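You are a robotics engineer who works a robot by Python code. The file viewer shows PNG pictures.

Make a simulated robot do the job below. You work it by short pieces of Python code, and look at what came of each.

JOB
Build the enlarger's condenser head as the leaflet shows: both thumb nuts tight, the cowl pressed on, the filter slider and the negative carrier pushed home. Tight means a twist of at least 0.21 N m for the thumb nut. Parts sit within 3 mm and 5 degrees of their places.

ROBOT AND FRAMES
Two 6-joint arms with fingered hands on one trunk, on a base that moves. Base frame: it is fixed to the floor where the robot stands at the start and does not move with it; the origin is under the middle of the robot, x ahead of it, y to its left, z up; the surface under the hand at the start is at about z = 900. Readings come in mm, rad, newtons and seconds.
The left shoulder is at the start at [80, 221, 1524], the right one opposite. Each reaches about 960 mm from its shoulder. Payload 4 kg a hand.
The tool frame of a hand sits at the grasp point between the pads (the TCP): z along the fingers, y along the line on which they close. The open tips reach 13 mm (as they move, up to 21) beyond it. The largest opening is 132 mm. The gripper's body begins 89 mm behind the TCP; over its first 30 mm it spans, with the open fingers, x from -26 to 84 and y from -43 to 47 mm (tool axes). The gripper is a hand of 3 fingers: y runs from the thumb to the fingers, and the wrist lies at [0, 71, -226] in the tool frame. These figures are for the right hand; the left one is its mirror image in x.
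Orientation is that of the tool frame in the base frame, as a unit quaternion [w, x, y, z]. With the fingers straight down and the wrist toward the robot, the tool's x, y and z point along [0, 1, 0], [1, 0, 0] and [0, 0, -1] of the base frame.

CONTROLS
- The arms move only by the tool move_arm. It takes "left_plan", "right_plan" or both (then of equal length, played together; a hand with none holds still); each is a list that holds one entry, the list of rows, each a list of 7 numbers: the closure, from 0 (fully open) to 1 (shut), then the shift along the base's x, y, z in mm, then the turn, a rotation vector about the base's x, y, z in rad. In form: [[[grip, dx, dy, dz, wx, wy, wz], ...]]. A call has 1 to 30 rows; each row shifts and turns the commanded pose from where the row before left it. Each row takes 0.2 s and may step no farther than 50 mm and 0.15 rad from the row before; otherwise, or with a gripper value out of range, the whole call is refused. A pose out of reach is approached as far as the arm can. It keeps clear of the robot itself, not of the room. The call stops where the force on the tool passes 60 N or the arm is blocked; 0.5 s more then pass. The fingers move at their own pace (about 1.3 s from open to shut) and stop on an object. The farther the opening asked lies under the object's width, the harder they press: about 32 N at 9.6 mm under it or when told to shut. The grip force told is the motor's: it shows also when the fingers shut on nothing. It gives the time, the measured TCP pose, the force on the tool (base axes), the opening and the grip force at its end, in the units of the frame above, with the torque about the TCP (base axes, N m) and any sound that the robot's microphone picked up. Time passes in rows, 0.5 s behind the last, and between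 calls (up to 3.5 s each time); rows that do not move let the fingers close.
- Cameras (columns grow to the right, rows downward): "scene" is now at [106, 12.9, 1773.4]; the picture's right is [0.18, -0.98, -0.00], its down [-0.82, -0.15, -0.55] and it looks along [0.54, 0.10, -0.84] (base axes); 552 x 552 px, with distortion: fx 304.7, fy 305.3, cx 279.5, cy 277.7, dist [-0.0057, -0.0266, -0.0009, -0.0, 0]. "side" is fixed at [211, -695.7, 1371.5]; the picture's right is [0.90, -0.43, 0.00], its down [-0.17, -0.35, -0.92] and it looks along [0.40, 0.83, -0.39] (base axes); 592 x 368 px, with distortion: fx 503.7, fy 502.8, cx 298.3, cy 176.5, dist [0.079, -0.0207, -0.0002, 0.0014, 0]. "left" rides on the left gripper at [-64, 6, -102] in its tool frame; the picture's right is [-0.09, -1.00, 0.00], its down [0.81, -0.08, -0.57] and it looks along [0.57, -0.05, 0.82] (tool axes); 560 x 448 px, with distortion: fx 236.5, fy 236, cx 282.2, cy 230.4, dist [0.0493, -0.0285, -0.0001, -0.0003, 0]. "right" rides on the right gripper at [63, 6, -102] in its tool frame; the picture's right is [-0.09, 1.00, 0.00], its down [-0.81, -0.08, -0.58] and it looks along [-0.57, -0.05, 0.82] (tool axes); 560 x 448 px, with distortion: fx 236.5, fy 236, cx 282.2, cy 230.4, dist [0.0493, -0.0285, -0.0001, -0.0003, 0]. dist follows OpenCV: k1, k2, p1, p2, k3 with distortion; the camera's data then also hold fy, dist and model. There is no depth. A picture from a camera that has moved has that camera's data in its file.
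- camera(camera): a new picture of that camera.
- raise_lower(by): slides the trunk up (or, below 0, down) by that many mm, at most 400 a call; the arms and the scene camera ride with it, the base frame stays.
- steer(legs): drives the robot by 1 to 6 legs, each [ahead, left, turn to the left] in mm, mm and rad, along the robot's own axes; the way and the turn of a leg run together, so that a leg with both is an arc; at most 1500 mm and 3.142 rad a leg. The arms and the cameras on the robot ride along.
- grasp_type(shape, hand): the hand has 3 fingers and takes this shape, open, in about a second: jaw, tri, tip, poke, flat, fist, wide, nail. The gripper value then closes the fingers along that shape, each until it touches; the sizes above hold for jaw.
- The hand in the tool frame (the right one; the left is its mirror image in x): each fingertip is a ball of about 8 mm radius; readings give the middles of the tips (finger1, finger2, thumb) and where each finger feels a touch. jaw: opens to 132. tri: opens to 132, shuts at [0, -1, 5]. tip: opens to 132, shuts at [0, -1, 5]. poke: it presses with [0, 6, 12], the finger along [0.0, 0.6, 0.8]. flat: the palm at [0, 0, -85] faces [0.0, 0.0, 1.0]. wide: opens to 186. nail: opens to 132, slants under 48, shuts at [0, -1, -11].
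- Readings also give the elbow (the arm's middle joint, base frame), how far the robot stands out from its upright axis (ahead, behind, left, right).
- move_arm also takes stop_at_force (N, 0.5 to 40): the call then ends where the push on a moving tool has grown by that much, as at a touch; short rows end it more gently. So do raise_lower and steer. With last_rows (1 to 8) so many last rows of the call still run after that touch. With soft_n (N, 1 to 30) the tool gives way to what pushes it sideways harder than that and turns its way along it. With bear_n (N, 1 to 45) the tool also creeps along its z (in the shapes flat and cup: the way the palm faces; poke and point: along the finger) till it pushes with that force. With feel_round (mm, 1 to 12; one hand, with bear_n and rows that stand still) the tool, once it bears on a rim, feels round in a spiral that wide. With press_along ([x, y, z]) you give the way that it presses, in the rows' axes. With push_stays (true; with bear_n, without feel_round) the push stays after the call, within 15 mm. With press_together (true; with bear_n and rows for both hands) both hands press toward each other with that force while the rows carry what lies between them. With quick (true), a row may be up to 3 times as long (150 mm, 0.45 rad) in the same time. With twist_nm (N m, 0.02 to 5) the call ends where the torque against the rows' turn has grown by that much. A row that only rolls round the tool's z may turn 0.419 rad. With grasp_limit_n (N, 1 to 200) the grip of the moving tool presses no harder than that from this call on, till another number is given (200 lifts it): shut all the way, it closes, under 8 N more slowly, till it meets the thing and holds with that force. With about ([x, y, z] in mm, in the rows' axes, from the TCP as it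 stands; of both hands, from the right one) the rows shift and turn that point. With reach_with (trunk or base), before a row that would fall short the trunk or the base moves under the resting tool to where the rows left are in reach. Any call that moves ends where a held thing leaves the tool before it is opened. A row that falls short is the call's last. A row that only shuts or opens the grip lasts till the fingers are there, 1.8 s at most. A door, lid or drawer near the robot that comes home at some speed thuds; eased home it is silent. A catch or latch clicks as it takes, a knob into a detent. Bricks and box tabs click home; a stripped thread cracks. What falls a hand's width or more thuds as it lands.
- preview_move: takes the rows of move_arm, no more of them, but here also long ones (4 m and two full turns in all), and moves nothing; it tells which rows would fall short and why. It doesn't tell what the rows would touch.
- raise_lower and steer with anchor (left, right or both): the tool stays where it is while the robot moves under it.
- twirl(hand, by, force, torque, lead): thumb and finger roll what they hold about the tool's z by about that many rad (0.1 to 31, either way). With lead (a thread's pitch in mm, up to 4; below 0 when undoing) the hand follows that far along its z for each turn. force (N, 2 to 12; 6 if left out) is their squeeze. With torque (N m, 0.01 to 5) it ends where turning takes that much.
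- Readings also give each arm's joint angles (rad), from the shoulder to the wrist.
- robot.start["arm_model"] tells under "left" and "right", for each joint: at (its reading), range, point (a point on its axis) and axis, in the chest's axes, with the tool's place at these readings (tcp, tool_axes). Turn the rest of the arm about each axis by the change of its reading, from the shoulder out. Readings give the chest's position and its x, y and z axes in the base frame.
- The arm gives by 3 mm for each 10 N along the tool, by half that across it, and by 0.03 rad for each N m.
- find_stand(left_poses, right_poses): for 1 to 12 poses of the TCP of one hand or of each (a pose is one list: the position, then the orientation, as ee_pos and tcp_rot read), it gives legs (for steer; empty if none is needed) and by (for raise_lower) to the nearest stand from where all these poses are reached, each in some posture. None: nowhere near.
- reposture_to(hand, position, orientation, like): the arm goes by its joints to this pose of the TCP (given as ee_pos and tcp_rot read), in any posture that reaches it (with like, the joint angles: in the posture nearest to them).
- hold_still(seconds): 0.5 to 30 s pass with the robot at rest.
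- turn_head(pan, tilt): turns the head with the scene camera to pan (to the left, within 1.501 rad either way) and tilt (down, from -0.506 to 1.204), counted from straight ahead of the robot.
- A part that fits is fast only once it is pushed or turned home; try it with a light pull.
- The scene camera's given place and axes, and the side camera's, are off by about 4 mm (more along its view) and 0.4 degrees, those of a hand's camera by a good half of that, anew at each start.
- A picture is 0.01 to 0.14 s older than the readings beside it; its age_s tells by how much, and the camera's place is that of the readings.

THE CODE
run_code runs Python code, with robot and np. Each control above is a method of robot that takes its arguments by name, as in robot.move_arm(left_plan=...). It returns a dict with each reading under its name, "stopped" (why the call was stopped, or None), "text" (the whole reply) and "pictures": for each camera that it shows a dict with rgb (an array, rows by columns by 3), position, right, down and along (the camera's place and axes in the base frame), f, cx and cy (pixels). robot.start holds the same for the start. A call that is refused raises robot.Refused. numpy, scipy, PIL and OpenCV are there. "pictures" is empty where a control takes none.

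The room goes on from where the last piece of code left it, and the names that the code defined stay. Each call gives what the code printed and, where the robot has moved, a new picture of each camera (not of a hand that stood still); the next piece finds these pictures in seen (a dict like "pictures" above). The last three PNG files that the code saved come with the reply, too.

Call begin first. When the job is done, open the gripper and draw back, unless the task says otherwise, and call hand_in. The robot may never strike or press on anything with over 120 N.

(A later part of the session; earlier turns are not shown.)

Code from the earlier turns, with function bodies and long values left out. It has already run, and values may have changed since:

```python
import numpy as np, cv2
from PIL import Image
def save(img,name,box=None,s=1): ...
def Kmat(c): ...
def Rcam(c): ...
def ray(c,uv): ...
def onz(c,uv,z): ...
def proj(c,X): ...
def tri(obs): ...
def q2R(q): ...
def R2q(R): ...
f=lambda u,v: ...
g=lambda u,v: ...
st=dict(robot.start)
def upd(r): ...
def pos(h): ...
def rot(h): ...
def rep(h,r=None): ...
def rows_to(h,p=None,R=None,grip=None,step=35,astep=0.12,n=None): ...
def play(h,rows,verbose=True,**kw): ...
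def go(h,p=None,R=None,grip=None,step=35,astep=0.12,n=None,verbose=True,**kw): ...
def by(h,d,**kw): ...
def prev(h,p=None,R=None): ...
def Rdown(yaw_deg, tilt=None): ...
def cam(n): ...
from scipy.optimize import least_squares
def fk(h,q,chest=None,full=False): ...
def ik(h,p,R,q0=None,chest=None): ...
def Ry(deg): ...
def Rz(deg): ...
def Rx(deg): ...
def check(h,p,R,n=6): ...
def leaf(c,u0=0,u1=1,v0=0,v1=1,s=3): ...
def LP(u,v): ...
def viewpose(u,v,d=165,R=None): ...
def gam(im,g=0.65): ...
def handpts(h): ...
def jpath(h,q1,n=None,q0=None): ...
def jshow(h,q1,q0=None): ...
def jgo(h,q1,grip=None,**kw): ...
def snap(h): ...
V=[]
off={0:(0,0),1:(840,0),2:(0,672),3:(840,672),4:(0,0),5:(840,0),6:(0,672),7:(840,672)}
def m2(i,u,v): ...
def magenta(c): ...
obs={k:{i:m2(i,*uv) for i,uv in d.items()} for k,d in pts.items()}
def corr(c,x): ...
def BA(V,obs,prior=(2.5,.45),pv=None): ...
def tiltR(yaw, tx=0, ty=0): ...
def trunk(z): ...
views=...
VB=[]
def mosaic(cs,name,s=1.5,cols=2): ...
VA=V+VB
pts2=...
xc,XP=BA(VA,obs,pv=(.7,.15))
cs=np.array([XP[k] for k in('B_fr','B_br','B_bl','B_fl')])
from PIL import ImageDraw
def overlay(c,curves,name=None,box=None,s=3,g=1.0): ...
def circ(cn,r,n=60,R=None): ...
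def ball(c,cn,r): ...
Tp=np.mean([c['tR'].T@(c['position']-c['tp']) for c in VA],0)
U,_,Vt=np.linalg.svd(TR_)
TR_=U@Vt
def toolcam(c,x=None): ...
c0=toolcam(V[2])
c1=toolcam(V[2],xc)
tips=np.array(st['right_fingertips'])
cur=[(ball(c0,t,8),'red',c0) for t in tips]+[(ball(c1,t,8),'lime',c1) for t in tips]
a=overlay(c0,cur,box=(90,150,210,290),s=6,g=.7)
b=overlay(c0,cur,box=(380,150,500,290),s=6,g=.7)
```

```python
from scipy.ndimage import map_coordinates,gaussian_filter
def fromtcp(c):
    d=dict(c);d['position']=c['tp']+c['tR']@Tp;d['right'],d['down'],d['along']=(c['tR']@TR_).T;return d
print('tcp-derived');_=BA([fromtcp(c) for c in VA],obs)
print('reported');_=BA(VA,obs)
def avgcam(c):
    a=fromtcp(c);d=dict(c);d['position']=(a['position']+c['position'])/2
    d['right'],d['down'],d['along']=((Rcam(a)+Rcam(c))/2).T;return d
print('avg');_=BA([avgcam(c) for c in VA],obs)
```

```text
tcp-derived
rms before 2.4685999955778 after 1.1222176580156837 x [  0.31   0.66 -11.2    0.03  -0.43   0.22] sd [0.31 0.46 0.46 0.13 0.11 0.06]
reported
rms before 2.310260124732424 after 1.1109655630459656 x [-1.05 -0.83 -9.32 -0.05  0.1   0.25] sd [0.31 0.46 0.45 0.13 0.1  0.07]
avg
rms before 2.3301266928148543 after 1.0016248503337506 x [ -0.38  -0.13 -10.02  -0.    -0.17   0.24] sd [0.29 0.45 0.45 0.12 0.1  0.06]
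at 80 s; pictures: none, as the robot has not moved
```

```python
def BA2(V,obs,pv=(.5,.12),prior=(6,.45)):
    names=list(obs);X0=np.array([tri([(V[i],uv) for i,uv in obs[k].items()])[0] for k in names]);n=len(names)
    def cams(x): return [corr(corr(c,x[:6]),x[6+3*n+6*j:12+3*n+6*j]) for j,c in enumerate(V)]
    def res(x):
        C=cams(x);r=[x[:3]/prior[0]*.5,x[3:6]/prior[1]*.5]
        for j,k in enumerate(names):
            for i,uv in obs[k].items(): r.append(proj(C[i],x[6+3*j:9+3*j])-uv)
        e=x[6+3*n:].reshape(-1,6); r+= [(e[:,:3]/pv[0]*.5).ravel(),(e[:,3:]/pv[1]*.5).ravel()]
        return np.concatenate(r)
    s=least_squares(res,np.r_[np.zeros(6),X0.ravel(),np.zeros(6*len(V))],loss='soft_l1',f_scale=.8)
    print(np.sqrt(np.mean(s.fun**2)),s.x[:6])
    return s.x[:6],{k:s.x[6+3*j:9+3*j] for j,k in enumerate(names)},cams(s.x)
xc,XP,CA=BA2([avgcam(c) for c in VA],obs)
for k in XP: print(k,XP[k])
XC={'right':xc}
def look(h='right',hold=True):
    if hold: upd(robot.hold_still(seconds=.5))
    c=snap(h)
    return corr(avgcam(c),xc) if h=='right' else corr(c,XC.get('left',np.zeros(6)))
def topview(c,cn,half,z,s=6,g=.75,ang=0):
    # picture warped onto plane z; up=+x, left=+y (rotated by ang)
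    hx,hy=(half,half) if np.isscalar(half) else half
    a=np.arange(-hx,hx,1/s);b=np.arange(-hy,hy,1/s);u,v=np.meshgrid(b,a)
    d=np.stack([-v,-u,0*u],-1)@Rz(ang).T+np.array([cn[0],cn[1],z])
    uv=proj(c,d.reshape(-1,3)).reshape(u.shape+(2,)).astype(np.float32)
    return gam(cv2.remap(c['rgb'],uv[...,0],uv[...,1],cv2.INTER_CUBIC),g)
def fitc(cams,model,x0,rng=(4,2.5,1.5),free=None,thr=2.0,verbose=True):
    # model(x)-> list of (N,3) densely ordered curves; edges searched along normals
    x=np.array(x0,float);free=list(range(len(x))) if free is None else free
    ims=[gaussian_filter(gam(c['rgb'],.7).astype(float),(.6,.6,0)) for c in cams]
    for k in rng:
        M=[]
        for c,im in zip(cams,ims):
            Xs=model(x);uvs=[proj(c,X) for X in Xs]
            uv=np.vstack(uvs);t=np.vstack([np.gradient(u,axis=0) for u in uvs]);t/=np.linalg.norm(t,axis=1)[:,None]+1e-9;nn=np.c_[t[:,1],-t[:,0]]
            ss=np.arange(-k-.5,k+.51,.25);Q=uv[:,None]+nn[:,None]*ss[None,:,None]
            pr=np.stack([map_coordinates(im[...,ch],[Q[...,1],Q[...,0]],order=1,mode='nearest') for ch in range(3)],-1)
            gr=np.linalg.norm(pr[:,4:]-pr[:,:-4],axis=-1)/1.73;s2=ss[2:-2]
            j=np.argmax(gr*np.exp(-(s2/k)**2*.5),1);gm=gr[np.arange(len(j)),j]
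            ok=(gm>thr)&(j>0)&(j<len(s2)-1)&(uv[:,0]>3)&(uv[:,1]>3)&(uv[:,0]<im.shape[1]-4)&(uv[:,1]<im.shape[0]-4)
            M.append((uv+nn*s2[j][:,None],nn,ok*np.sqrt(np.minimum(gm/12,1))))
        def res(z):
            y=x.copy();y[free]=z;X=np.vstack(model(y))
            return np.concatenate([((proj(c,X)-e)*nn).sum(1)*w for c,(e,nn,w) in zip(cams,M)]+[(z-x[free])*.02])
        s=least_squares(res,x[free],loss='cauchy',f_scale=.5);x[free]=s.x
    if verbose: print('fit',x,'rms',np.sqrt(np.mean(s.fun**2)).round(2))
    return x
def sheet(cams,curves,cn,half=45,name='a.png',cols=4,size=380,g=.7):
    out=[]
    for c in cams:
        uv=proj(c,np.array(cn,float));r=int(half*c['f']/np.dot(cn-c['position'],c['along']))+2
        u0=int(np.clip(uv[0]-r,0,c['rgb'].shape[1]-2*r));v0=int(np.clip(uv[1]-r,0,max(0,c['rgb'].shape[0]-2*r)))
        im=overlay(c,curves,box=(max(u0,0),v0,min(u0+2*r,c['rgb'].shape[1]),min(v0+2*r,c['rgb'].shape[0])),s=size/(2*r),g=g);out.append(cv2.resize(im,(size,size)))
    if name: mosaic(out,name,1,min(cols,len(out)))
    return out
def cpts(d): return tri([(CA[i],m2(i,*uv)) for i,uv in d.items()])
print('black',cpts({0:(77,370),1:(1203,398),2:(314,872),5:(1173,213),6:(132,953)}))
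print('red',cpts({1:(1215,470),2:(342,1003),5:(1057,281)}))
print('brass',cpts({2:(477,1011),4:(135,123),5:(1143,378)}))
print('silver',cpts({0:(210,93),1:(1384,80),5:(1562,225),6:(499,961)}))
```

```text
0.7279842212130526 [ -1.02   0.49 -11.02   0.09  -0.01   0.25]
mag [662.16 -30.02 916.53]
cowl [ 680.95 -129.66  954.98]
bh1 [ 491.17 -166.23  918.86]
bh2 [ 611.2  -173.9   918.44]
bc1 [ 478.4  -135.35  917.05]
bc2 [ 475.01 -193.74  917.84]
bc3 [ 627.71 -146.22  918.73]
bc4 [ 624.22 -202.41  918.33]
ph1 [767.62 -73.69 923.18]
ph2 [780.65  45.64 923.19]
nut1 [604.55   3.1  922.73]
nut2 [708.1   58.6  921.83]
lamp [585.1  -92.34 944.66]
cc1 [569.54  49.92 914.72]
cc2 [537.79  96.24 914.22]
lf [729.29 119.15 906.67]
B_fr [438.43 291.19 941.24]
B_br [530.04 245.3  936.91]
B_fl [516.43 443.71 944.21]
B_bl [604.74 398.87 945.37]
pR [ 495.35  290.61 1077.97]
pL [ 548.37  398.64 1080.25]
lfL [766.54 544.54 906.39]
black (array([ 666.94, -209.86,  927.91]), [array([-1. ,  1.2]), array([-0.8,  0.1]), array([0.9, 0.9]), array([0.1, 0.1]), array([ 2.7, -0.8])])
red (array([ 742.68, -219.68,  934.24]), [array([-0.5, -0.3]), array([-0.2,  1.7]), array([2., 0.])])
brass (array([ 764.68, -138.76,  928.62]), [array([-2.2, -1.2]), array([1.6, 1.6]), array([-0.4,  1.6])])
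silver (array([499.45, -79.33, 921.44]), [array([1.8, 0.7]), array([-3.1, -0.1]), array([1.4, 0.5]), array([-0.4,  0.7])])
at 80 s; pictures: none, as the robot has not moved
```

```python
def arc(cn,r,n=72): return circ(cn,r,n)
PT={}
out=[]
for nm,x0,ids in(('black',[666.9,-209.9,929,27.5],(1,2,5,6)),('red',[742.7,-219.7,936,27.5],(0,1,2,5)),('brass',[764.7,-138.8,929,27.5],(1,2,4,5)),('silver',[499.5,-79.3,921,27.5],(0,1,5,6))):
    cams=[CA[i] for i in ids]
    x=fitc(cams,lambda x:[arc(x[:3],x[3])],x0,rng=(2.5,2,1.5))
    PT[nm]=x
    out+=sheet(cams,[(circ(x[:3],x[3],40),'lime')],x[:3],name=None)
mosaic(out,'a.png',1,4)
cams=[CA[i] for i in (9,10,11,12,13)]
x=fitc(cams,lambda x:[arc(x[:3],x[3]),arc(x[:3],x[4])],[522,344.6,944,30,23],rng=(2.5,2,1.5));PT['seat']=x
sheet(cams,[(circ(x[:3],x[3],40),'lime'),(circ(x[:3],x[4],40),'red')],x[:3],name='b.png',cols=3,size=500);
```

```text
fit [ 665.38 -208.1   932.33   27.12] rms 0.58
fit [ 744.1  -219.87  937.2    27.21] rms 0.52
fit [ 763.47 -138.71  931.4    27.11] rms 0.52
fit [500.23 -79.14 921.5   27.51] rms 0.49
fit [519.61 341.75 946.49  29.54  22.71] rms 0.56
at 80 s; pictures: a.png, b.png
```

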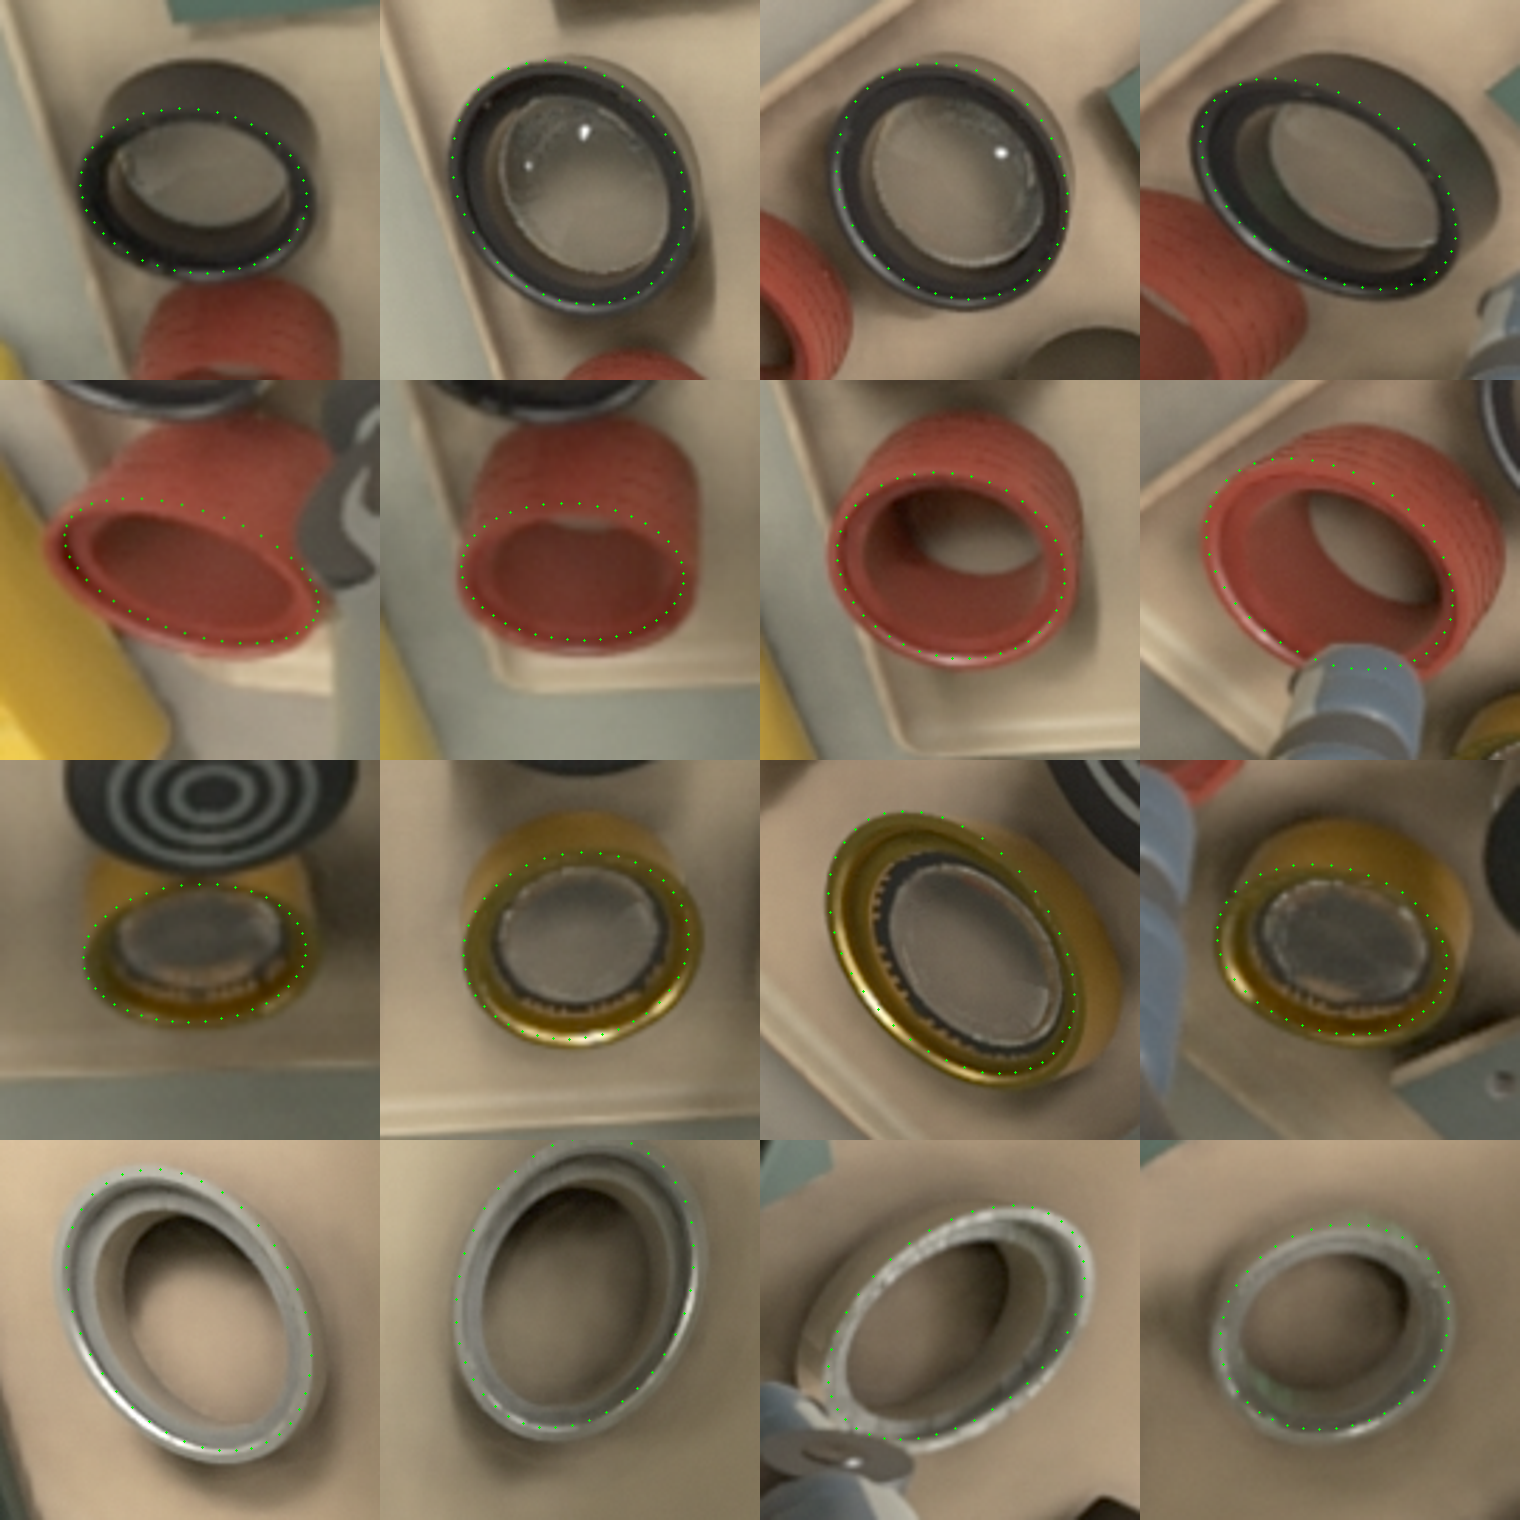

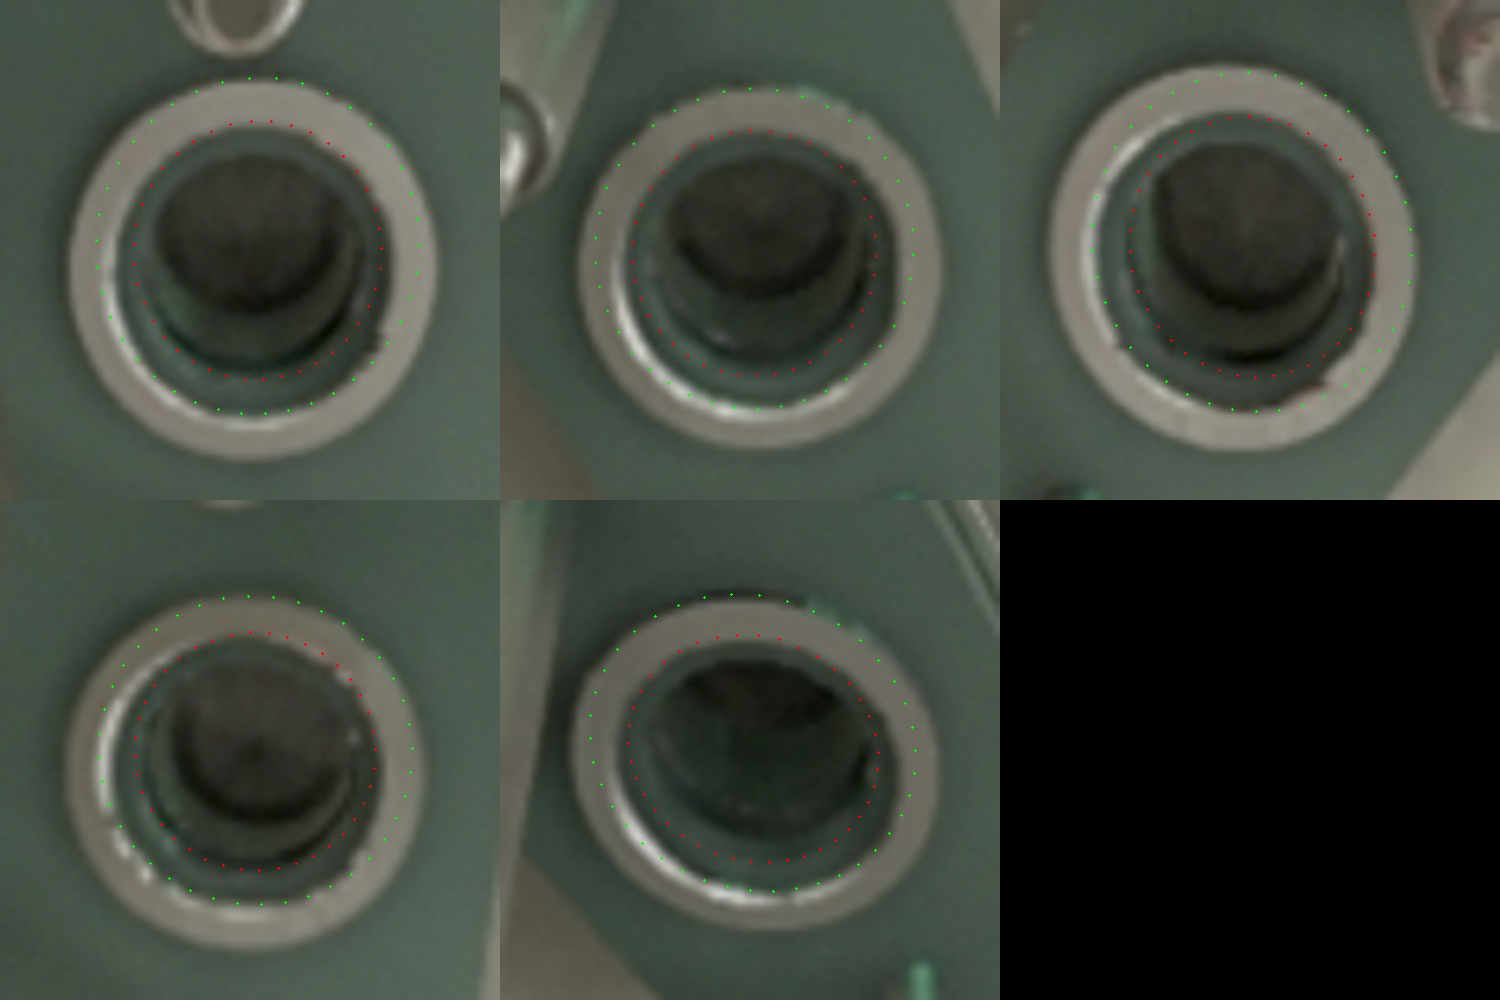

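```python
def fitm(cams,model,x0,rng=(4,2.5,1.5),free=None,thr=2.0,verbose=True):
    # model(x,c)-> list of (N,3) ordered curves
    x=np.array(x0,float);free=list(range(len(x))) if free is None else free
    ims=[gaussian_filter(gam(c['rgb'],.7).astype(float),(.6,.6,0)) for c in cams]
    for k in rng:
        M=[]
        for c,im in zip(cams,ims):
            uvs=[proj(c,X) for X in model(x,c)]
            uv=np.vstack(uvs);t=np.vstack([np.gradient(u,axis=0) for u in uvs]);t/=np.linalg.norm(t,axis=1)[:,None]+1e-9;nn=np.c_[t[:,1],-t[:,0]]
            ss=np.arange(-k-.5,k+.51,.25);Q=uv[:,None]+nn[:,None]*ss[None,:,None]
            pr=np.stack([map_coordinates(im[...,ch],[Q[...,1],Q[...,0]],order=1,mode='nearest') for ch in range(3)],-1)
            gr=np.linalg.norm(pr[:,4:]-pr[:,:-4],axis=-1)/1.73;s2=ss[2:-2]
            j=np.argmax(gr*np.exp(-(s2/k)**2*.5),1);gm=gr[np.arange(len(j)),j]
            ok=(gm>thr)&(j>0)&(j<len(s2)-1)&(uv[:,0]>3)&(uv[:,1]>3)&(uv[:,0]<im.shape[1]-4)&(uv[:,1]<im.shape[0]-4)
            M.append((uv+nn*s2[j][:,None],nn,ok*np.sqrt(np.minimum(gm/12,1))))
        def res(z):
            y=x.copy();y[free]=z
            return np.concatenate([((proj(c,np.vstack(model(y,c)))-e)*nn).sum(1)*w for c,(e,nn,w) in zip(cams,M)]+[(z-x[free])*.02])
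        s=least_squares(res,x[free],loss='cauchy',f_scale=.5);x[free]=s.x
    if verbose: print('fit',x,'rms',np.sqrt(np.mean(s.fun**2)).round(2))
    return x
def arcs(cn,r,a0,a1,n):
    t=np.linspace(a0,a1,n);return np.array(cn)+np.c_[r*np.cos(t),r*np.sin(t),0*t]
def cyl(x,c,top_only=False):
    # x: cx,cy,ztop,r,height ; outline seen from above
    v=c['position'][:2]-x[:2];D=np.linalg.norm(v);a=np.arctan2(v[1],v[0]);h=np.arccos(min(x[3]/max(D,1e-6),.97))
    T=np.array(x[:3]);B=T-[0,0,x[4]]
    out=[arcs(T,x[3],a+h,a+2*np.pi-h,50)]
    if not top_only: out.append(arcs(B,x[3],a-h,a+h,20))
    for s in(-1,1):
        e=x[3]*np.array([np.cos(a+s*h),np.sin(a+s*h),0]);out.append(np.linspace(T+e,B+e,6))
    return out
def shm(cams,model,x,cn=None,half=45,size=380,g=.7):
    return [sheet([c],[(np.vstack(model(x,c)),'lime')],np.array(x[:3] if cn is None else cn),half,None,size=size,g=g)[0] for c in cams]
out=[]
for nm,x0,ids in(('black',[666.5,-209,931,29,20],(1,2,5,6)),('red',[744,-219.7,941,29,32],(0,1,2,5)),('brass',[764.5,-138.5,931,29,20],(1,2,4,5)),('silver',[499.5,-79.3,922,29,11],(0,1,5,6))):
    cams=[CA[i] for i in ids]
    x=fitm(cams,cyl,x0,rng=(3,2,1.5));PT[nm]=x
    out+=shm(cams,cyl,x)
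mosaic(out,'a.png',1,4)
cams=[CA[i] for i in (9,10,11,12,13)]
ms=lambda x,c:[circ(x[:3],x[3],50)]
x=fitm(cams,ms,[522,344.6,946,34],rng=(3,2,1.5));PT['seat']=x
mosaic(shm(cams,ms,x),'b.png',1,5)
```

```text
fit [ 666.45 -207.64  933.95   28.2    20.52] rms 0.44
fit [ 741.68 -217.75  942.51   28.78   29.84] rms 0.39
fit [ 763.08 -136.91  932.81   28.44   19.5 ] rms 0.45
fit [500.13 -79.16 921.58  27.66  12.65] rms 0.5
fit [522.63 344.86 947.7   33.71] rms 0.29
at 80 s; pictures: a.png, b.png
```

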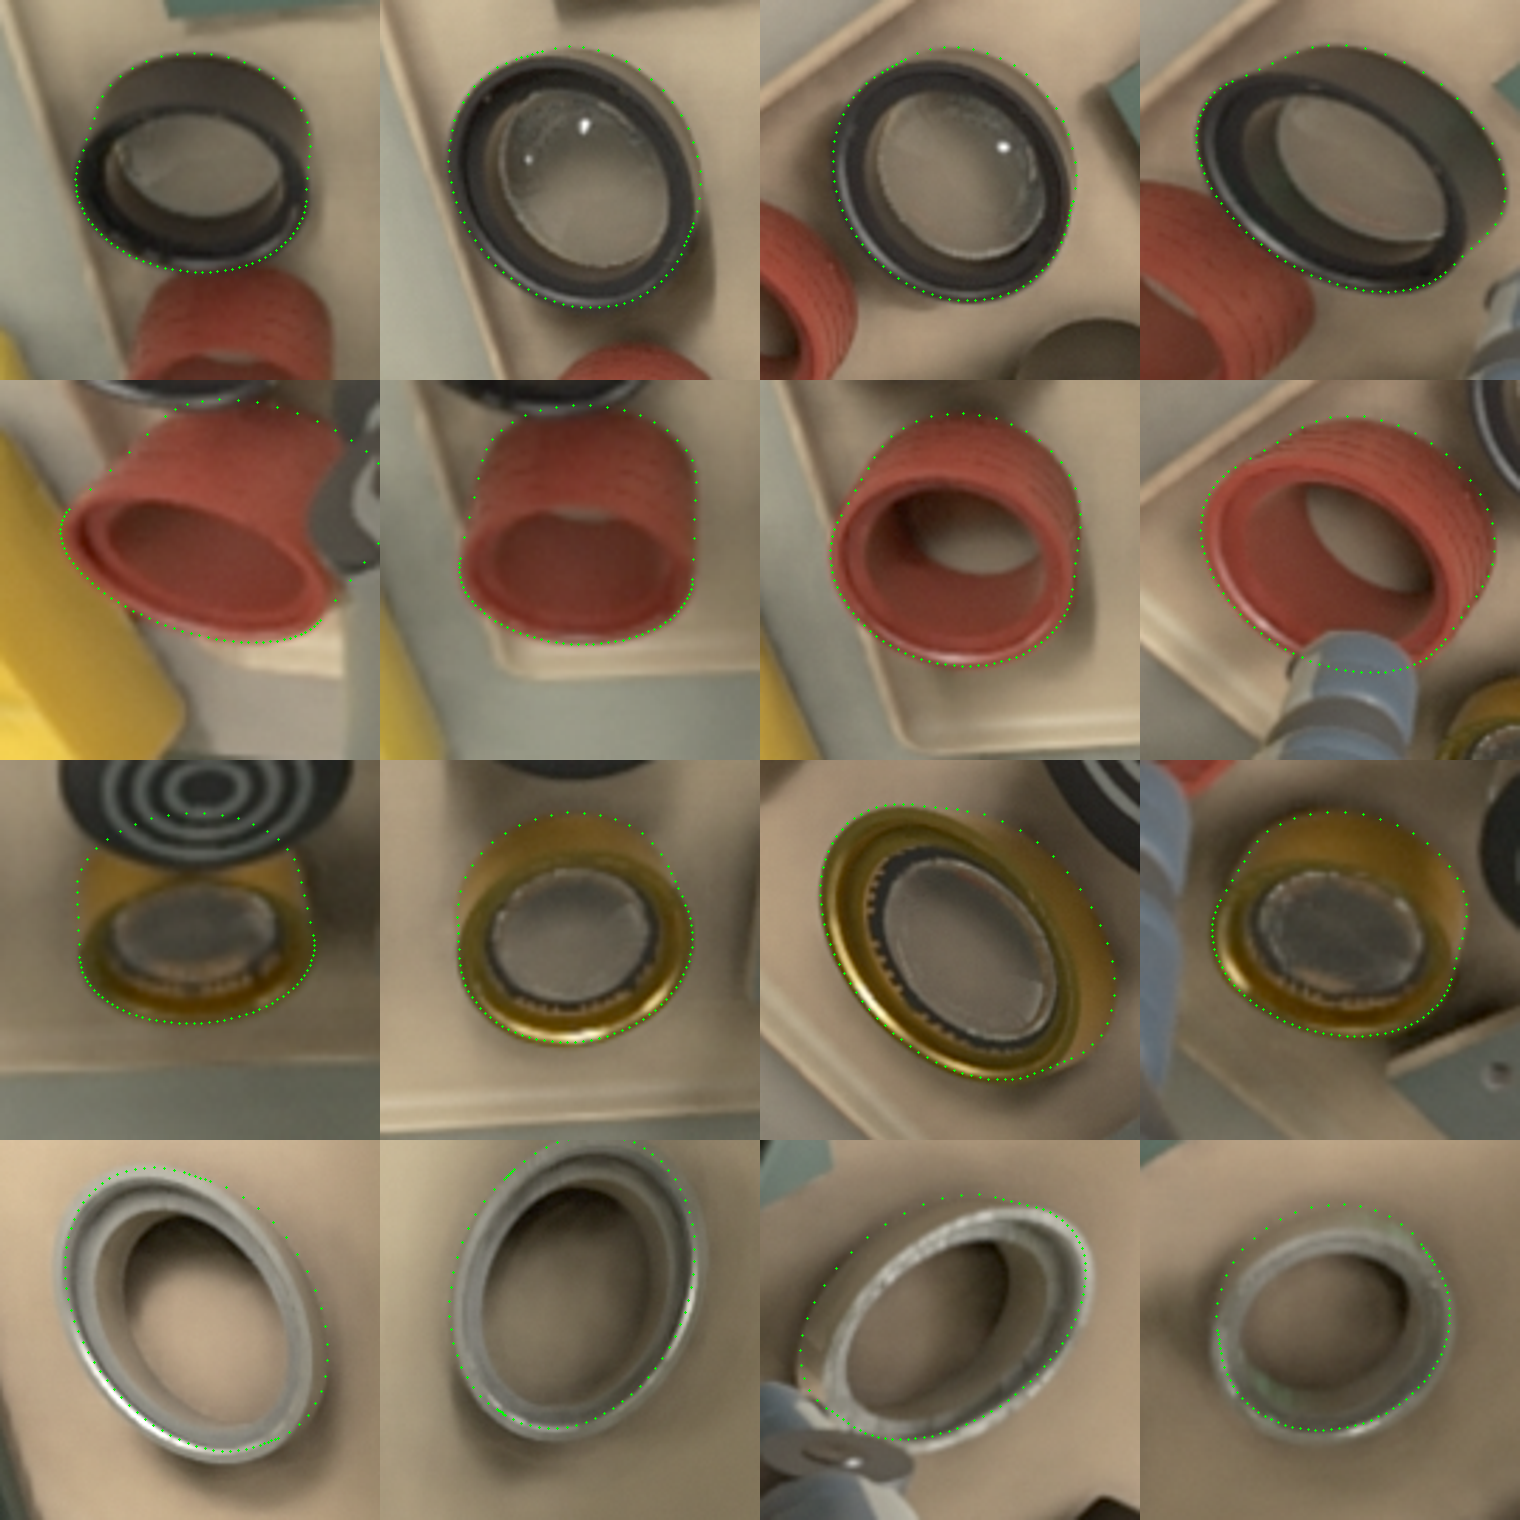

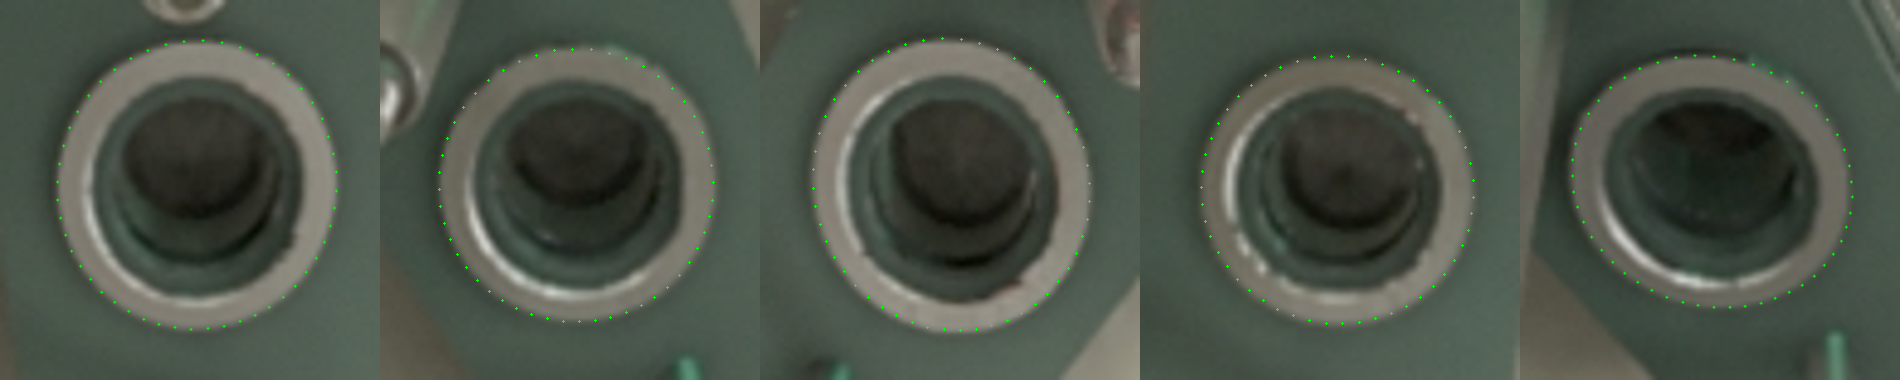

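```python
def grid(img,cn,half,s,step=20,ang=0):
    im=Image.fromarray(img);d=ImageDraw.Draw(im);hx,hy=(half,half) if np.isscalar(half) else half
    for x in np.arange(np.ceil((cn[0]-hx)/step)*step,cn[0]+hx,step):
        v=(cn[0]+hx-x)*s;d.line([0,v,8,v],fill='cyan');d.text((10,v-5),str(int(x)),fill='cyan')
        for y in np.arange(np.ceil((cn[1]-hy)/step)*step,cn[1]+hy,step):
            u=(cn[1]+hy-y)*s;d.line([u-2,v,u+2,v],fill='cyan');d.line([u,v-2,u,v+2],fill='cyan')
    for y in np.arange(np.ceil((cn[1]-hy)/step)*step,cn[1]+hy,step):
        u=(cn[1]+hy-y)*s;d.text((u-10,2),str(int(y)),fill='cyan')
    return np.array(im)
cn=(700,-180)
save(np.hstack([grid(topview(CA[i],cn,(130,100),914,4),cn,(130,100),4) for i in (2,5)]),'a.png')
C0=np.array([522.5,344.9,0])
def lookpose(h,cpos,target,roll):
    a=np.array(target,float)-cpos;a/=np.linalg.norm(a)
    r=np.cross(a,[0,0,1.]);r/=np.linalg.norm(r);d=np.cross(a,r)
    Rc=np.array([r,d,a]).T@Rz(roll)
    M=np.diag([1,1,1.]) 
    if h=='right': tr,tp=TR_,Tp
    else: tr,tp=np.array([[-0.09,-1,0],[.81,-.08,-.57],[.57,-.05,.82]]).T,np.array([-64,6,-102.])
    U,_,Vt=np.linalg.svd(tr);tr=U@Vt
    R=Rc@tr.T;return cpos-R@tp,R
cp=C0+[-120,215,1060]
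for roll in range(-180,180,30):
    p,R=lookpose('left',cp,C0+[0,0,990],roll)
    for q0 in (None,[0,.5,0,1.5,0,-1,0]):
        q,e,m=ik('left',p,R,q0)
        if e<1e-3: f_=fk('left',q,full=True)[2];print(roll,p,q,round(m,2),'wrist',f_[5],'elb',f_[3],'minz',(p+handpts('left')@R.T)[:,2].min().round())
```

```text
-150 [ 461.08  461.45 1022.44] [ 0.49 -0.41  0.    1.88 -1.77  0.68 -0.97] 0.68 wrist [ 274.48  542.5  1143.04] elb [ -22.31  383.18 1213.3 ] minz 960.0
-120 [ 463.11  461.88 1024.58] [ 0.58 -0.4   0.    1.67 -1.17  1.02 -1.88] 0.76 wrist [ 250.11  550.55 1076.56] elb [ -13.88  376.4  1212.15] minz 945.0
-120 [ 463.11  461.88 1024.58] [ 0.58 -0.4   0.    1.67 -1.17  1.02 -1.88] 0.76 wrist [ 250.11  550.55 1076.56] elb [ -13.88  376.4  1212.15] minz 945.0
-90 [ 464.03  461.48 1027.39] [ 0.66 -0.26  0.    1.35 -1.04  1.54 -2.4 ] 0.47 wrist [ 258.02  576.42 1010.64] elb [  31.11  400.72 1200.5 ] minz 942.0
-90 [ 464.03  461.48 1027.39] [ 0.66 -0.26  0.    1.35  2.1  -1.54  0.74] 0.47 wrist [ 258.    576.39 1010.63] elb [  31.08  400.72 1200.5 ] minz 942.0
-60 [ 463.58  460.34 1030.12] [ 0.68 -0.03  0.    0.96 -1.16  2.01 -2.91] 0.0 wrist [296.   613.05 963.12] elb [  99.51  454.53 1196.94] minz 954.0
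90 [ 453.88  456.03 1026.74] [ 0.5   0.24  0.    1.24  0.51 -1.88 -2.09] 0.13 wrist [ 483.12  657.8  1146.61] elb [ 187.39  496.71 1217.28] minz 942.0
90 [ 453.88  456.03 1026.74] [ 0.5   0.24  0.    1.24  0.51 -1.88 -2.09] 0.13 wrist [ 483.12  657.8  1146.61] elb [ 187.39  496.71 1217.28] minz 942.0
120 [ 454.33  457.16 1024.02] [ 0.46  0.08  0.    1.58  0.44 -1.65 -2.34] 0.36 wrist [ 445.06  621.02 1194.31] elb [ 137.51  466.87 1201.91] minz 950.0
120 [ 454.33  457.16 1024.02] [ 0.46  0.08  0.    1.58  0.44 -1.65 -2.34] 0.36 wrist [ 445.06  621.02 1194.31] elb [ 137.51  466.87 1201.91] minz 950.0
150 [ 456.01  458.72 1022.11] [ 0.44 -0.11  0.    1.83  0.46 -1.31 -2.64] 0.36 wrist [ 387.03  583.19 1211.01] elb [  76.27  436.21 1195.88] minz 977.0
150 [ 456.01  458.72 1022.11] [ 0.44 -0.11  0.    1.83  0.46 -1.31 -2.64] 0.36 wrist [ 387.03  583.19 1211.01] elb [  76.27  436.21 1195.88] minz 977.0
at 80 s; pictures: a.png
```

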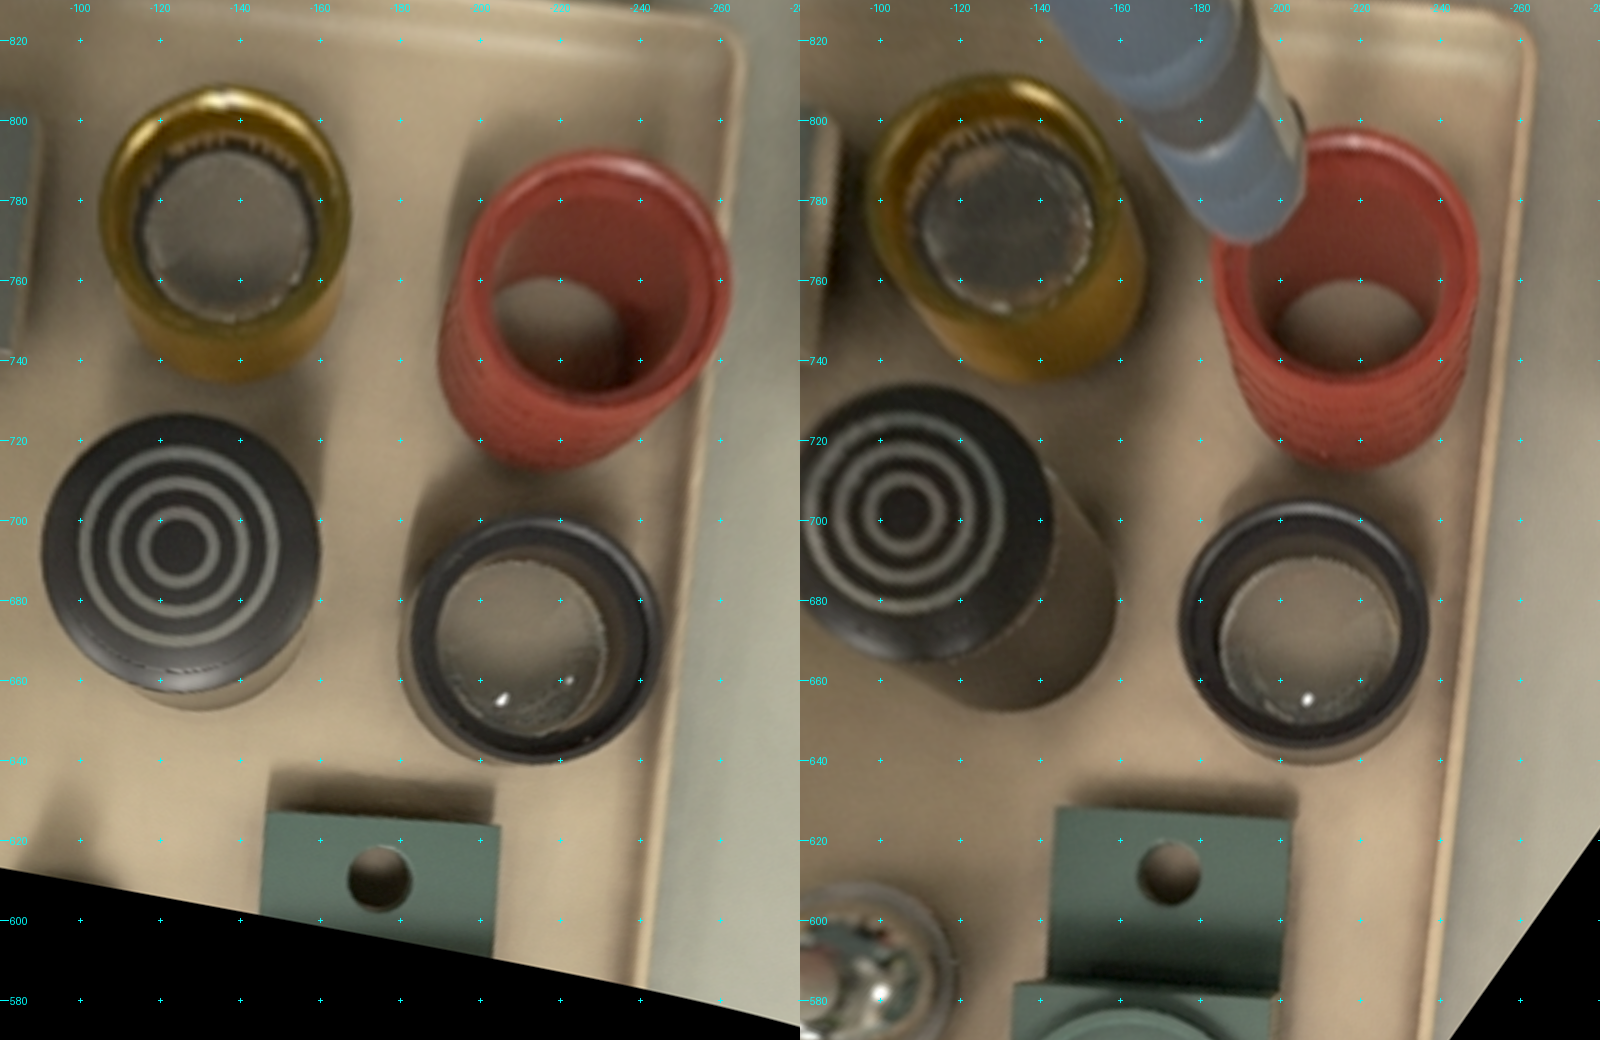

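```python
go('right',[520,230,1135],Rdown(160))
cp=C0+[-100,265,1065]
pO,RO=lookpose('left',cp,C0+[0,0,1000],170)
qO,e,m=ik('left',pO,RO,[0.44,-0.11,0,1.83,0.46,-1.31,-2.64]);print(pO,qO,e,m)
jshow('left',qO)
```

```text
right pos [ 517.6  230.5 1134.2] z [-0.  0. -1.] y [-0.94  0.34  0.  ] F [0.4, 0.1, -0.8] T [0.0, 0.02, -0.01] gap 131.9 gf 0.1 stop: None
[ 462.86  501.05 1032.48] [ 0.53 -0.11  0.    1.86  0.63 -1.22 -3.  ] 0.11764894585512319 4.440892098500626e-16
[ 469.96  601.37 1232.69] z [ 0.  0. -1.] min [ 389.53  522.71 1219.54] max [ 518.06  670.26 1357.67]
[ 474.88  596.39 1202.1 ] z [-0.01 -0.05 -1.  ] min [ 399.88  521.16 1185.09] max [ 530.35  671.67 1324.8 ]
[ 477.86  587.8  1171.63] z [-0.02 -0.12 -0.99] min [ 403.78  516.57 1150.8 ] max [ 539.35  673.35 1289.47]
[ 478.93  575.94 1142.29] z [-0.02 -0.2  -0.98] min [ 401.56  508.95 1118.41] max [ 545.23  670.88 1252.69]
[ 478.34  561.36 1115.05] z [-0.01 -0.28 -0.96] min [ 398.79  498.49 1089.12] max [ 548.4   664.63 1215.49]
[ 476.46  544.85 1090.67] z [ 0.01 -0.37 -0.93] min [ 395.62  485.62 1063.85] max [ 549.4   658.87 1178.83]
[ 473.71  527.37 1069.71] z [ 0.04 -0.47 -0.88] min [ 392.35  470.99 1043.08] max [ 548.83  651.   1143.53]
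[ 470.51  510.   1052.4 ] z [ 0.09 -0.56 -0.82] min [ 389.32  455.43 1026.84] max [ 547.19  640.94 1110.2 ]
[ 467.16  493.89 1038.62] z [ 0.14 -0.64 -0.75] min [ 386.87  439.94 1014.67] max [ 544.82  629.34 1079.19]
[ 467.16  493.89 1038.62] z [ 0.14 -0.64 -0.75] min [ 386.87  439.94 1014.67] max [ 544.82  629.34 1079.19]
9
at 82 s; pictures: scene, right, side
```

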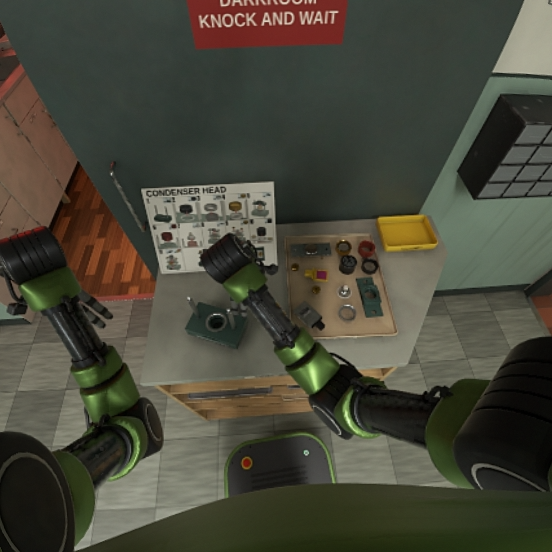

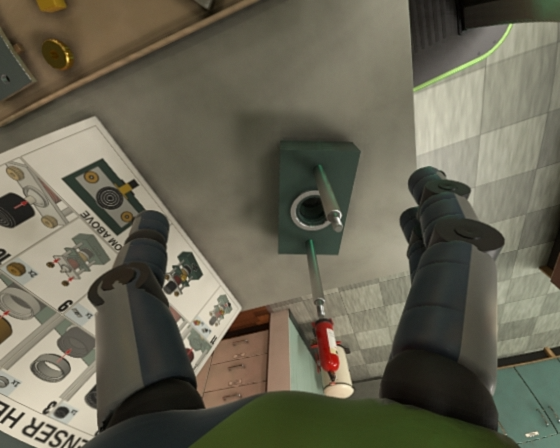

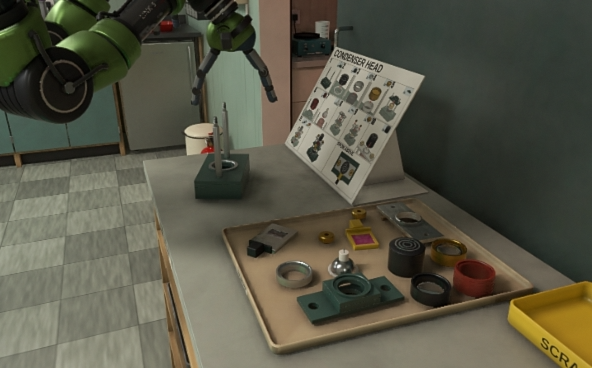

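```python
tests={'black':((667,-208,931),128),'red':((742,-218,938),140),'brass':((763,-137,930),150),'plate':((774,-14,922),173.8),'bridge':((551,-170,925),86.4),'bridgeUp':((551,-170,1100),100),'silver':((500,-79,920),130),
 'b114':((522,345,970),114),'b114up':((522,345,1050),114),'b194':((522,345,970),194),'b154':((522,345,1140),153.7),'nutR':((495,291,1090),153.7),'nutL':((548,399,1090),153.7)}
for cz in(1520,1480,1450):
    ch=np.array(st['chest position']);ch[2]=cz
    print(cz)
    for k,(p,y) in tests.items():
        q,e,m=ik('right',np.array(p,float),Rdown(y),[0,.5,0,1.2,-.5,-1.4,-2.3],chest=ch);print('  ',k,q,round(e,3),round(m,2))
```

```text
1520
   black [ 0.27  0.54  0.    0.96 -0.49 -0.97 -2.33] 0.0 0.67
   red [ 0.27  0.95  0.    0.21 -0.52 -0.56 -2.36] 0.018 0.18
   brass [ 0.16  0.94  0.    0.21 -0.48 -0.52 -2.44] 0.029 0.18
   plate [ 0.    0.93  0.    0.21 -0.16 -0.43 -2.92] 0.025 0.08
   bridge [ 0.2   0.29  0.    1.33 -0.69 -1.52 -1.71] 0.0 0.49
   bridgeUp [ 0.21  0.33  0.    1.79 -0.65 -1.77 -2.2 ] 0.0 0.24
   silver [ 0.06 -0.02  0.    1.7  -0.52 -1.21 -2.26] 0.0 0.74
   b114 [-0.78  0.6   0.    0.98 -0.66 -1.81 -1.29] 0.0 0.2
   b114up [-0.78  0.6   0.    1.21 -0.71 -1.98 -1.44] 0.0 0.02
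   b194 [-0.72  0.33  0.    1.41 -0.34 -1.12 -2.61] 0.0 0.39
   b154 [-0.79  0.54  0.    1.58 -0.67 -1.8  -2.17] 0.0 0.21
   nutR [-0.75  0.35  0.    1.74 -0.65 -1.75 -2.17] 0.0 0.26
   nutL [-0.82  0.65  0.    1.24 -0.66 -1.63 -2.  ] 0.0 0.37
1480
   black [ 0.27  0.52  0.    1.1  -0.45 -1.08 -2.4 ] 0.0 0.6
   red [ 0.27  0.82  0.    0.61 -0.38 -0.81 -2.54] 0.0 0.46
   brass [ 0.16  0.82  0.    0.57 -0.34 -0.76 -2.6 ] 0.0 0.4
   plate [ 0.    0.8   0.    0.6  -0.1  -0.7  -2.98] 0.0 0.02
   bridge [ 0.2   0.29  0.    1.45 -0.69 -1.61 -1.78] 0.0 0.4
   bridgeUp [ 0.21  0.38  0.    1.84 -0.67 -1.85 -2.27] 0.0 0.16
   silver [ 0.06 -0.01  0.    1.81 -0.5  -1.31 -2.32] 0.0 0.68
   b114 [-0.78  0.59  0.    1.11 -0.69 -1.9  -1.37] 0.0 0.11
   b114up [-0.78  0.61  0.    1.3  -0.74 -2.01 -1.53] 0.066 0.0
   b194 [-0.72  0.34  0.    1.51 -0.32 -1.22 -2.65] 0.0 0.35
   b154 [-0.79  0.59  0.    1.62 -0.69 -1.87 -2.23] 0.0 0.14
   nutR [-0.75  0.39  0.    1.79 -0.67 -1.83 -2.23] 0.0 0.18
   nutL [-0.82  0.68  0.    1.31 -0.67 -1.71 -2.06] 0.0 0.3
1450
   black [ 0.27  0.52  0.    1.19 -0.43 -1.16 -2.44] 0.0 0.56
   red [ 0.27  0.78  0.    0.76 -0.34 -0.92 -2.59] 0.0 0.41
   brass [ 0.16  0.78  0.    0.74 -0.3  -0.88 -2.66] 0.0 0.34
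   plate [ 0.    0.76  0.    0.76 -0.09 -0.82 -3.  ] 0.0 0.0
   bridge [ 0.2   0.29  0.    1.53 -0.69 -1.68 -1.84] 0.0 0.33
   bridgeUp [ 0.21  0.43  0.    1.87 -0.68 -1.91 -2.32] 0.0 0.1
   silver [ 0.06  0.    0.    1.88 -0.5  -1.39 -2.36] 0.0 0.62
   b114 [-0.78  0.6   0.    1.18 -0.71 -1.96 -1.43] 0.0 0.04
   b114up [-0.78  0.61  0.    1.36 -0.77 -2.01 -1.6 ] 0.13 0.0
   b194 [-0.72  0.35  0.    1.57 -0.31 -1.3  -2.68] 0.0 0.33
   b154 [-0.79  0.63  0.    1.65 -0.7  -1.92 -2.27] 0.0 0.08
   nutR [-0.75  0.43  0.    1.83 -0.68 -1.89 -2.28] 0.0 0.12
   nutL [-0.82  0.71  0.    1.34 -0.68 -1.76 -2.1 ] 0.0 0.24
at 82 s; pictures: none, as the robot has not moved
```

```python
go('right',[540,130,1135],Rdown(160))
trunk(1480); rep('right');rep('left')
pO,RO=lookpose('left',cp,C0+[0,0,1000],150)
qO,e,m=ik('left',pO,RO,[0.44,-0.11,0,1.83,0.46,-1.31,-2.64]);print(pO,qO,e,m)
jshow('left',qO)
jgo('left',qO)
go('left',pO,RO)
for g_ in(0.3,0.45):
    play('right',[[g_,0,0,0,0,0,0]]*2);print(g_,st['right_finger_gap'],st['right_fingertips'])
```

```text
right pos [ 541.6  130.2 1136. ] z [-0.  0. -1.] y [-0.94  0.34  0.  ] F [0.6, 0.1, 0.5] T [0.01, 0.02, 0.02] gap 131.9 gf 0.2 stop: None
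right pos [ 541.9  130.6 1044. ] z [ 0.  0. -1.] y [-0.94  0.34  0.  ] F [-0.2, 0.7, 0.0] T [0.02, 0.04, 0.0] gap 131.9 gf 0.0 stop: None
left pos [ 473.6  600.7 1137.4] z [-0.  0. -1.] y [-0.57 -0.82 -0.  ] F [-1.2, 0.4, 1.0] T [0.01, 0.0, 0.01] gap 131.8 gf 0.1 stop: None
[ 461.11  500.25 1033.04] [ 0.56  0.06  0.    1.94  0.59 -1.66 -2.71] 5.1699284535794984e-11 0.28718286582465646
[ 470.89  600.32 1139.11] z [ 0.  0. -1.] min [ 390.53  521.66 1125.84] max [ 518.92  669.28 1264.26]
[ 473.6   592.88 1119.91] z [-0.01 -0.07 -1.  ] min [ 396.36  515.46 1101.63] max [ 525.56  666.98 1241.61]
[ 474.93  583.95 1101.79] z [-0.02 -0.15 -0.99] min [ 400.8   508.3  1078.18] max [ 530.26  667.54 1218.3 ]
[ 475.03  573.7  1085.14] z [-0.03 -0.23 -0.97] min [ 403.06  500.35 1056.56] max [ 533.25  666.12 1194.66]
[ 474.09  562.34 1070.35] z [-0.04 -0.32 -0.95] min [ 400.16  491.8  1037.27] max [ 534.77  662.76 1171.06]
[ 472.32  550.15 1057.72] z [-0.04 -0.41 -0.91] min [ 396.8   482.88 1020.75] max [ 535.1   660.16 1147.86]
[ 469.94  537.45 1047.53] z [-0.05 -0.5  -0.87] min [ 393.14  473.89 1007.36] max [ 534.54  657.41 1125.41]
[ 467.16  524.63 1039.95] z [-0.04 -0.58 -0.81] min [389.33 465.12 997.37] max [ 533.37  653.08 1104.04]
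[ 464.16  512.08 1035.11] z [-0.04 -0.67 -0.74] min [385.51 456.93 990.93] max [ 531.85  647.35 1084.03]
[ 461.11  500.25 1033.04] z [-0.02 -0.74 -0.67] min [381.81 449.65 988.1 ] max [ 530.21  640.42 1071.87]
[ 461.11  500.25 1033.04] z [-0.02 -0.74 -0.67] min [381.81 449.65 988.1 ] max [ 530.21  640.42 1071.87]
10
left pos [ 463.6  500.9 1031.3] z [-0.03 -0.74 -0.67] y [-0.82 -0.36  0.43] F [0.9, -0.5, 0.6] T [0.0, 0.04, 0.0] gap 131.8 gf 0.0 stop: None
left pos [ 461.1  501.9 1032.2] z [-0.02 -0.74 -0.67] y [-0.82 -0.36  0.43] F [0.0, 0.1, 0.5] T [0.0, -0.02, -0.02] gap 131.8 gf 0.0 stop: None
right pos [ 541.7  129.6 1042.8] z [ 0.  0. -1.] y [-0.94  0.34  0.  ] F [1.0, 0.3, -1.1] T [-0.02, -0.01, 0.01] gap 92.6 gf 0.0 stop: None
0.3 92.6 [[11.4, 53.6, 5.0], [-12.2, 53.9, 4.5], [0.4, -54.7, 4.0]]
right pos [ 541.7  129.6 1042.7] z [ 0.  0. -1.] y [-0.94  0.34  0.  ] F [0.4, 0.1, -0.7] T [0.0, 0.02, -0.01] gap 71.5 gf 0.1 stop: None
0.45 71.5 [[12.3, 44.1, 4.2], [-12.2, 44.1, 4.8], [-0.3, -45.5, 4.0]]
at 92 s; pictures: scene, right, left, side
```

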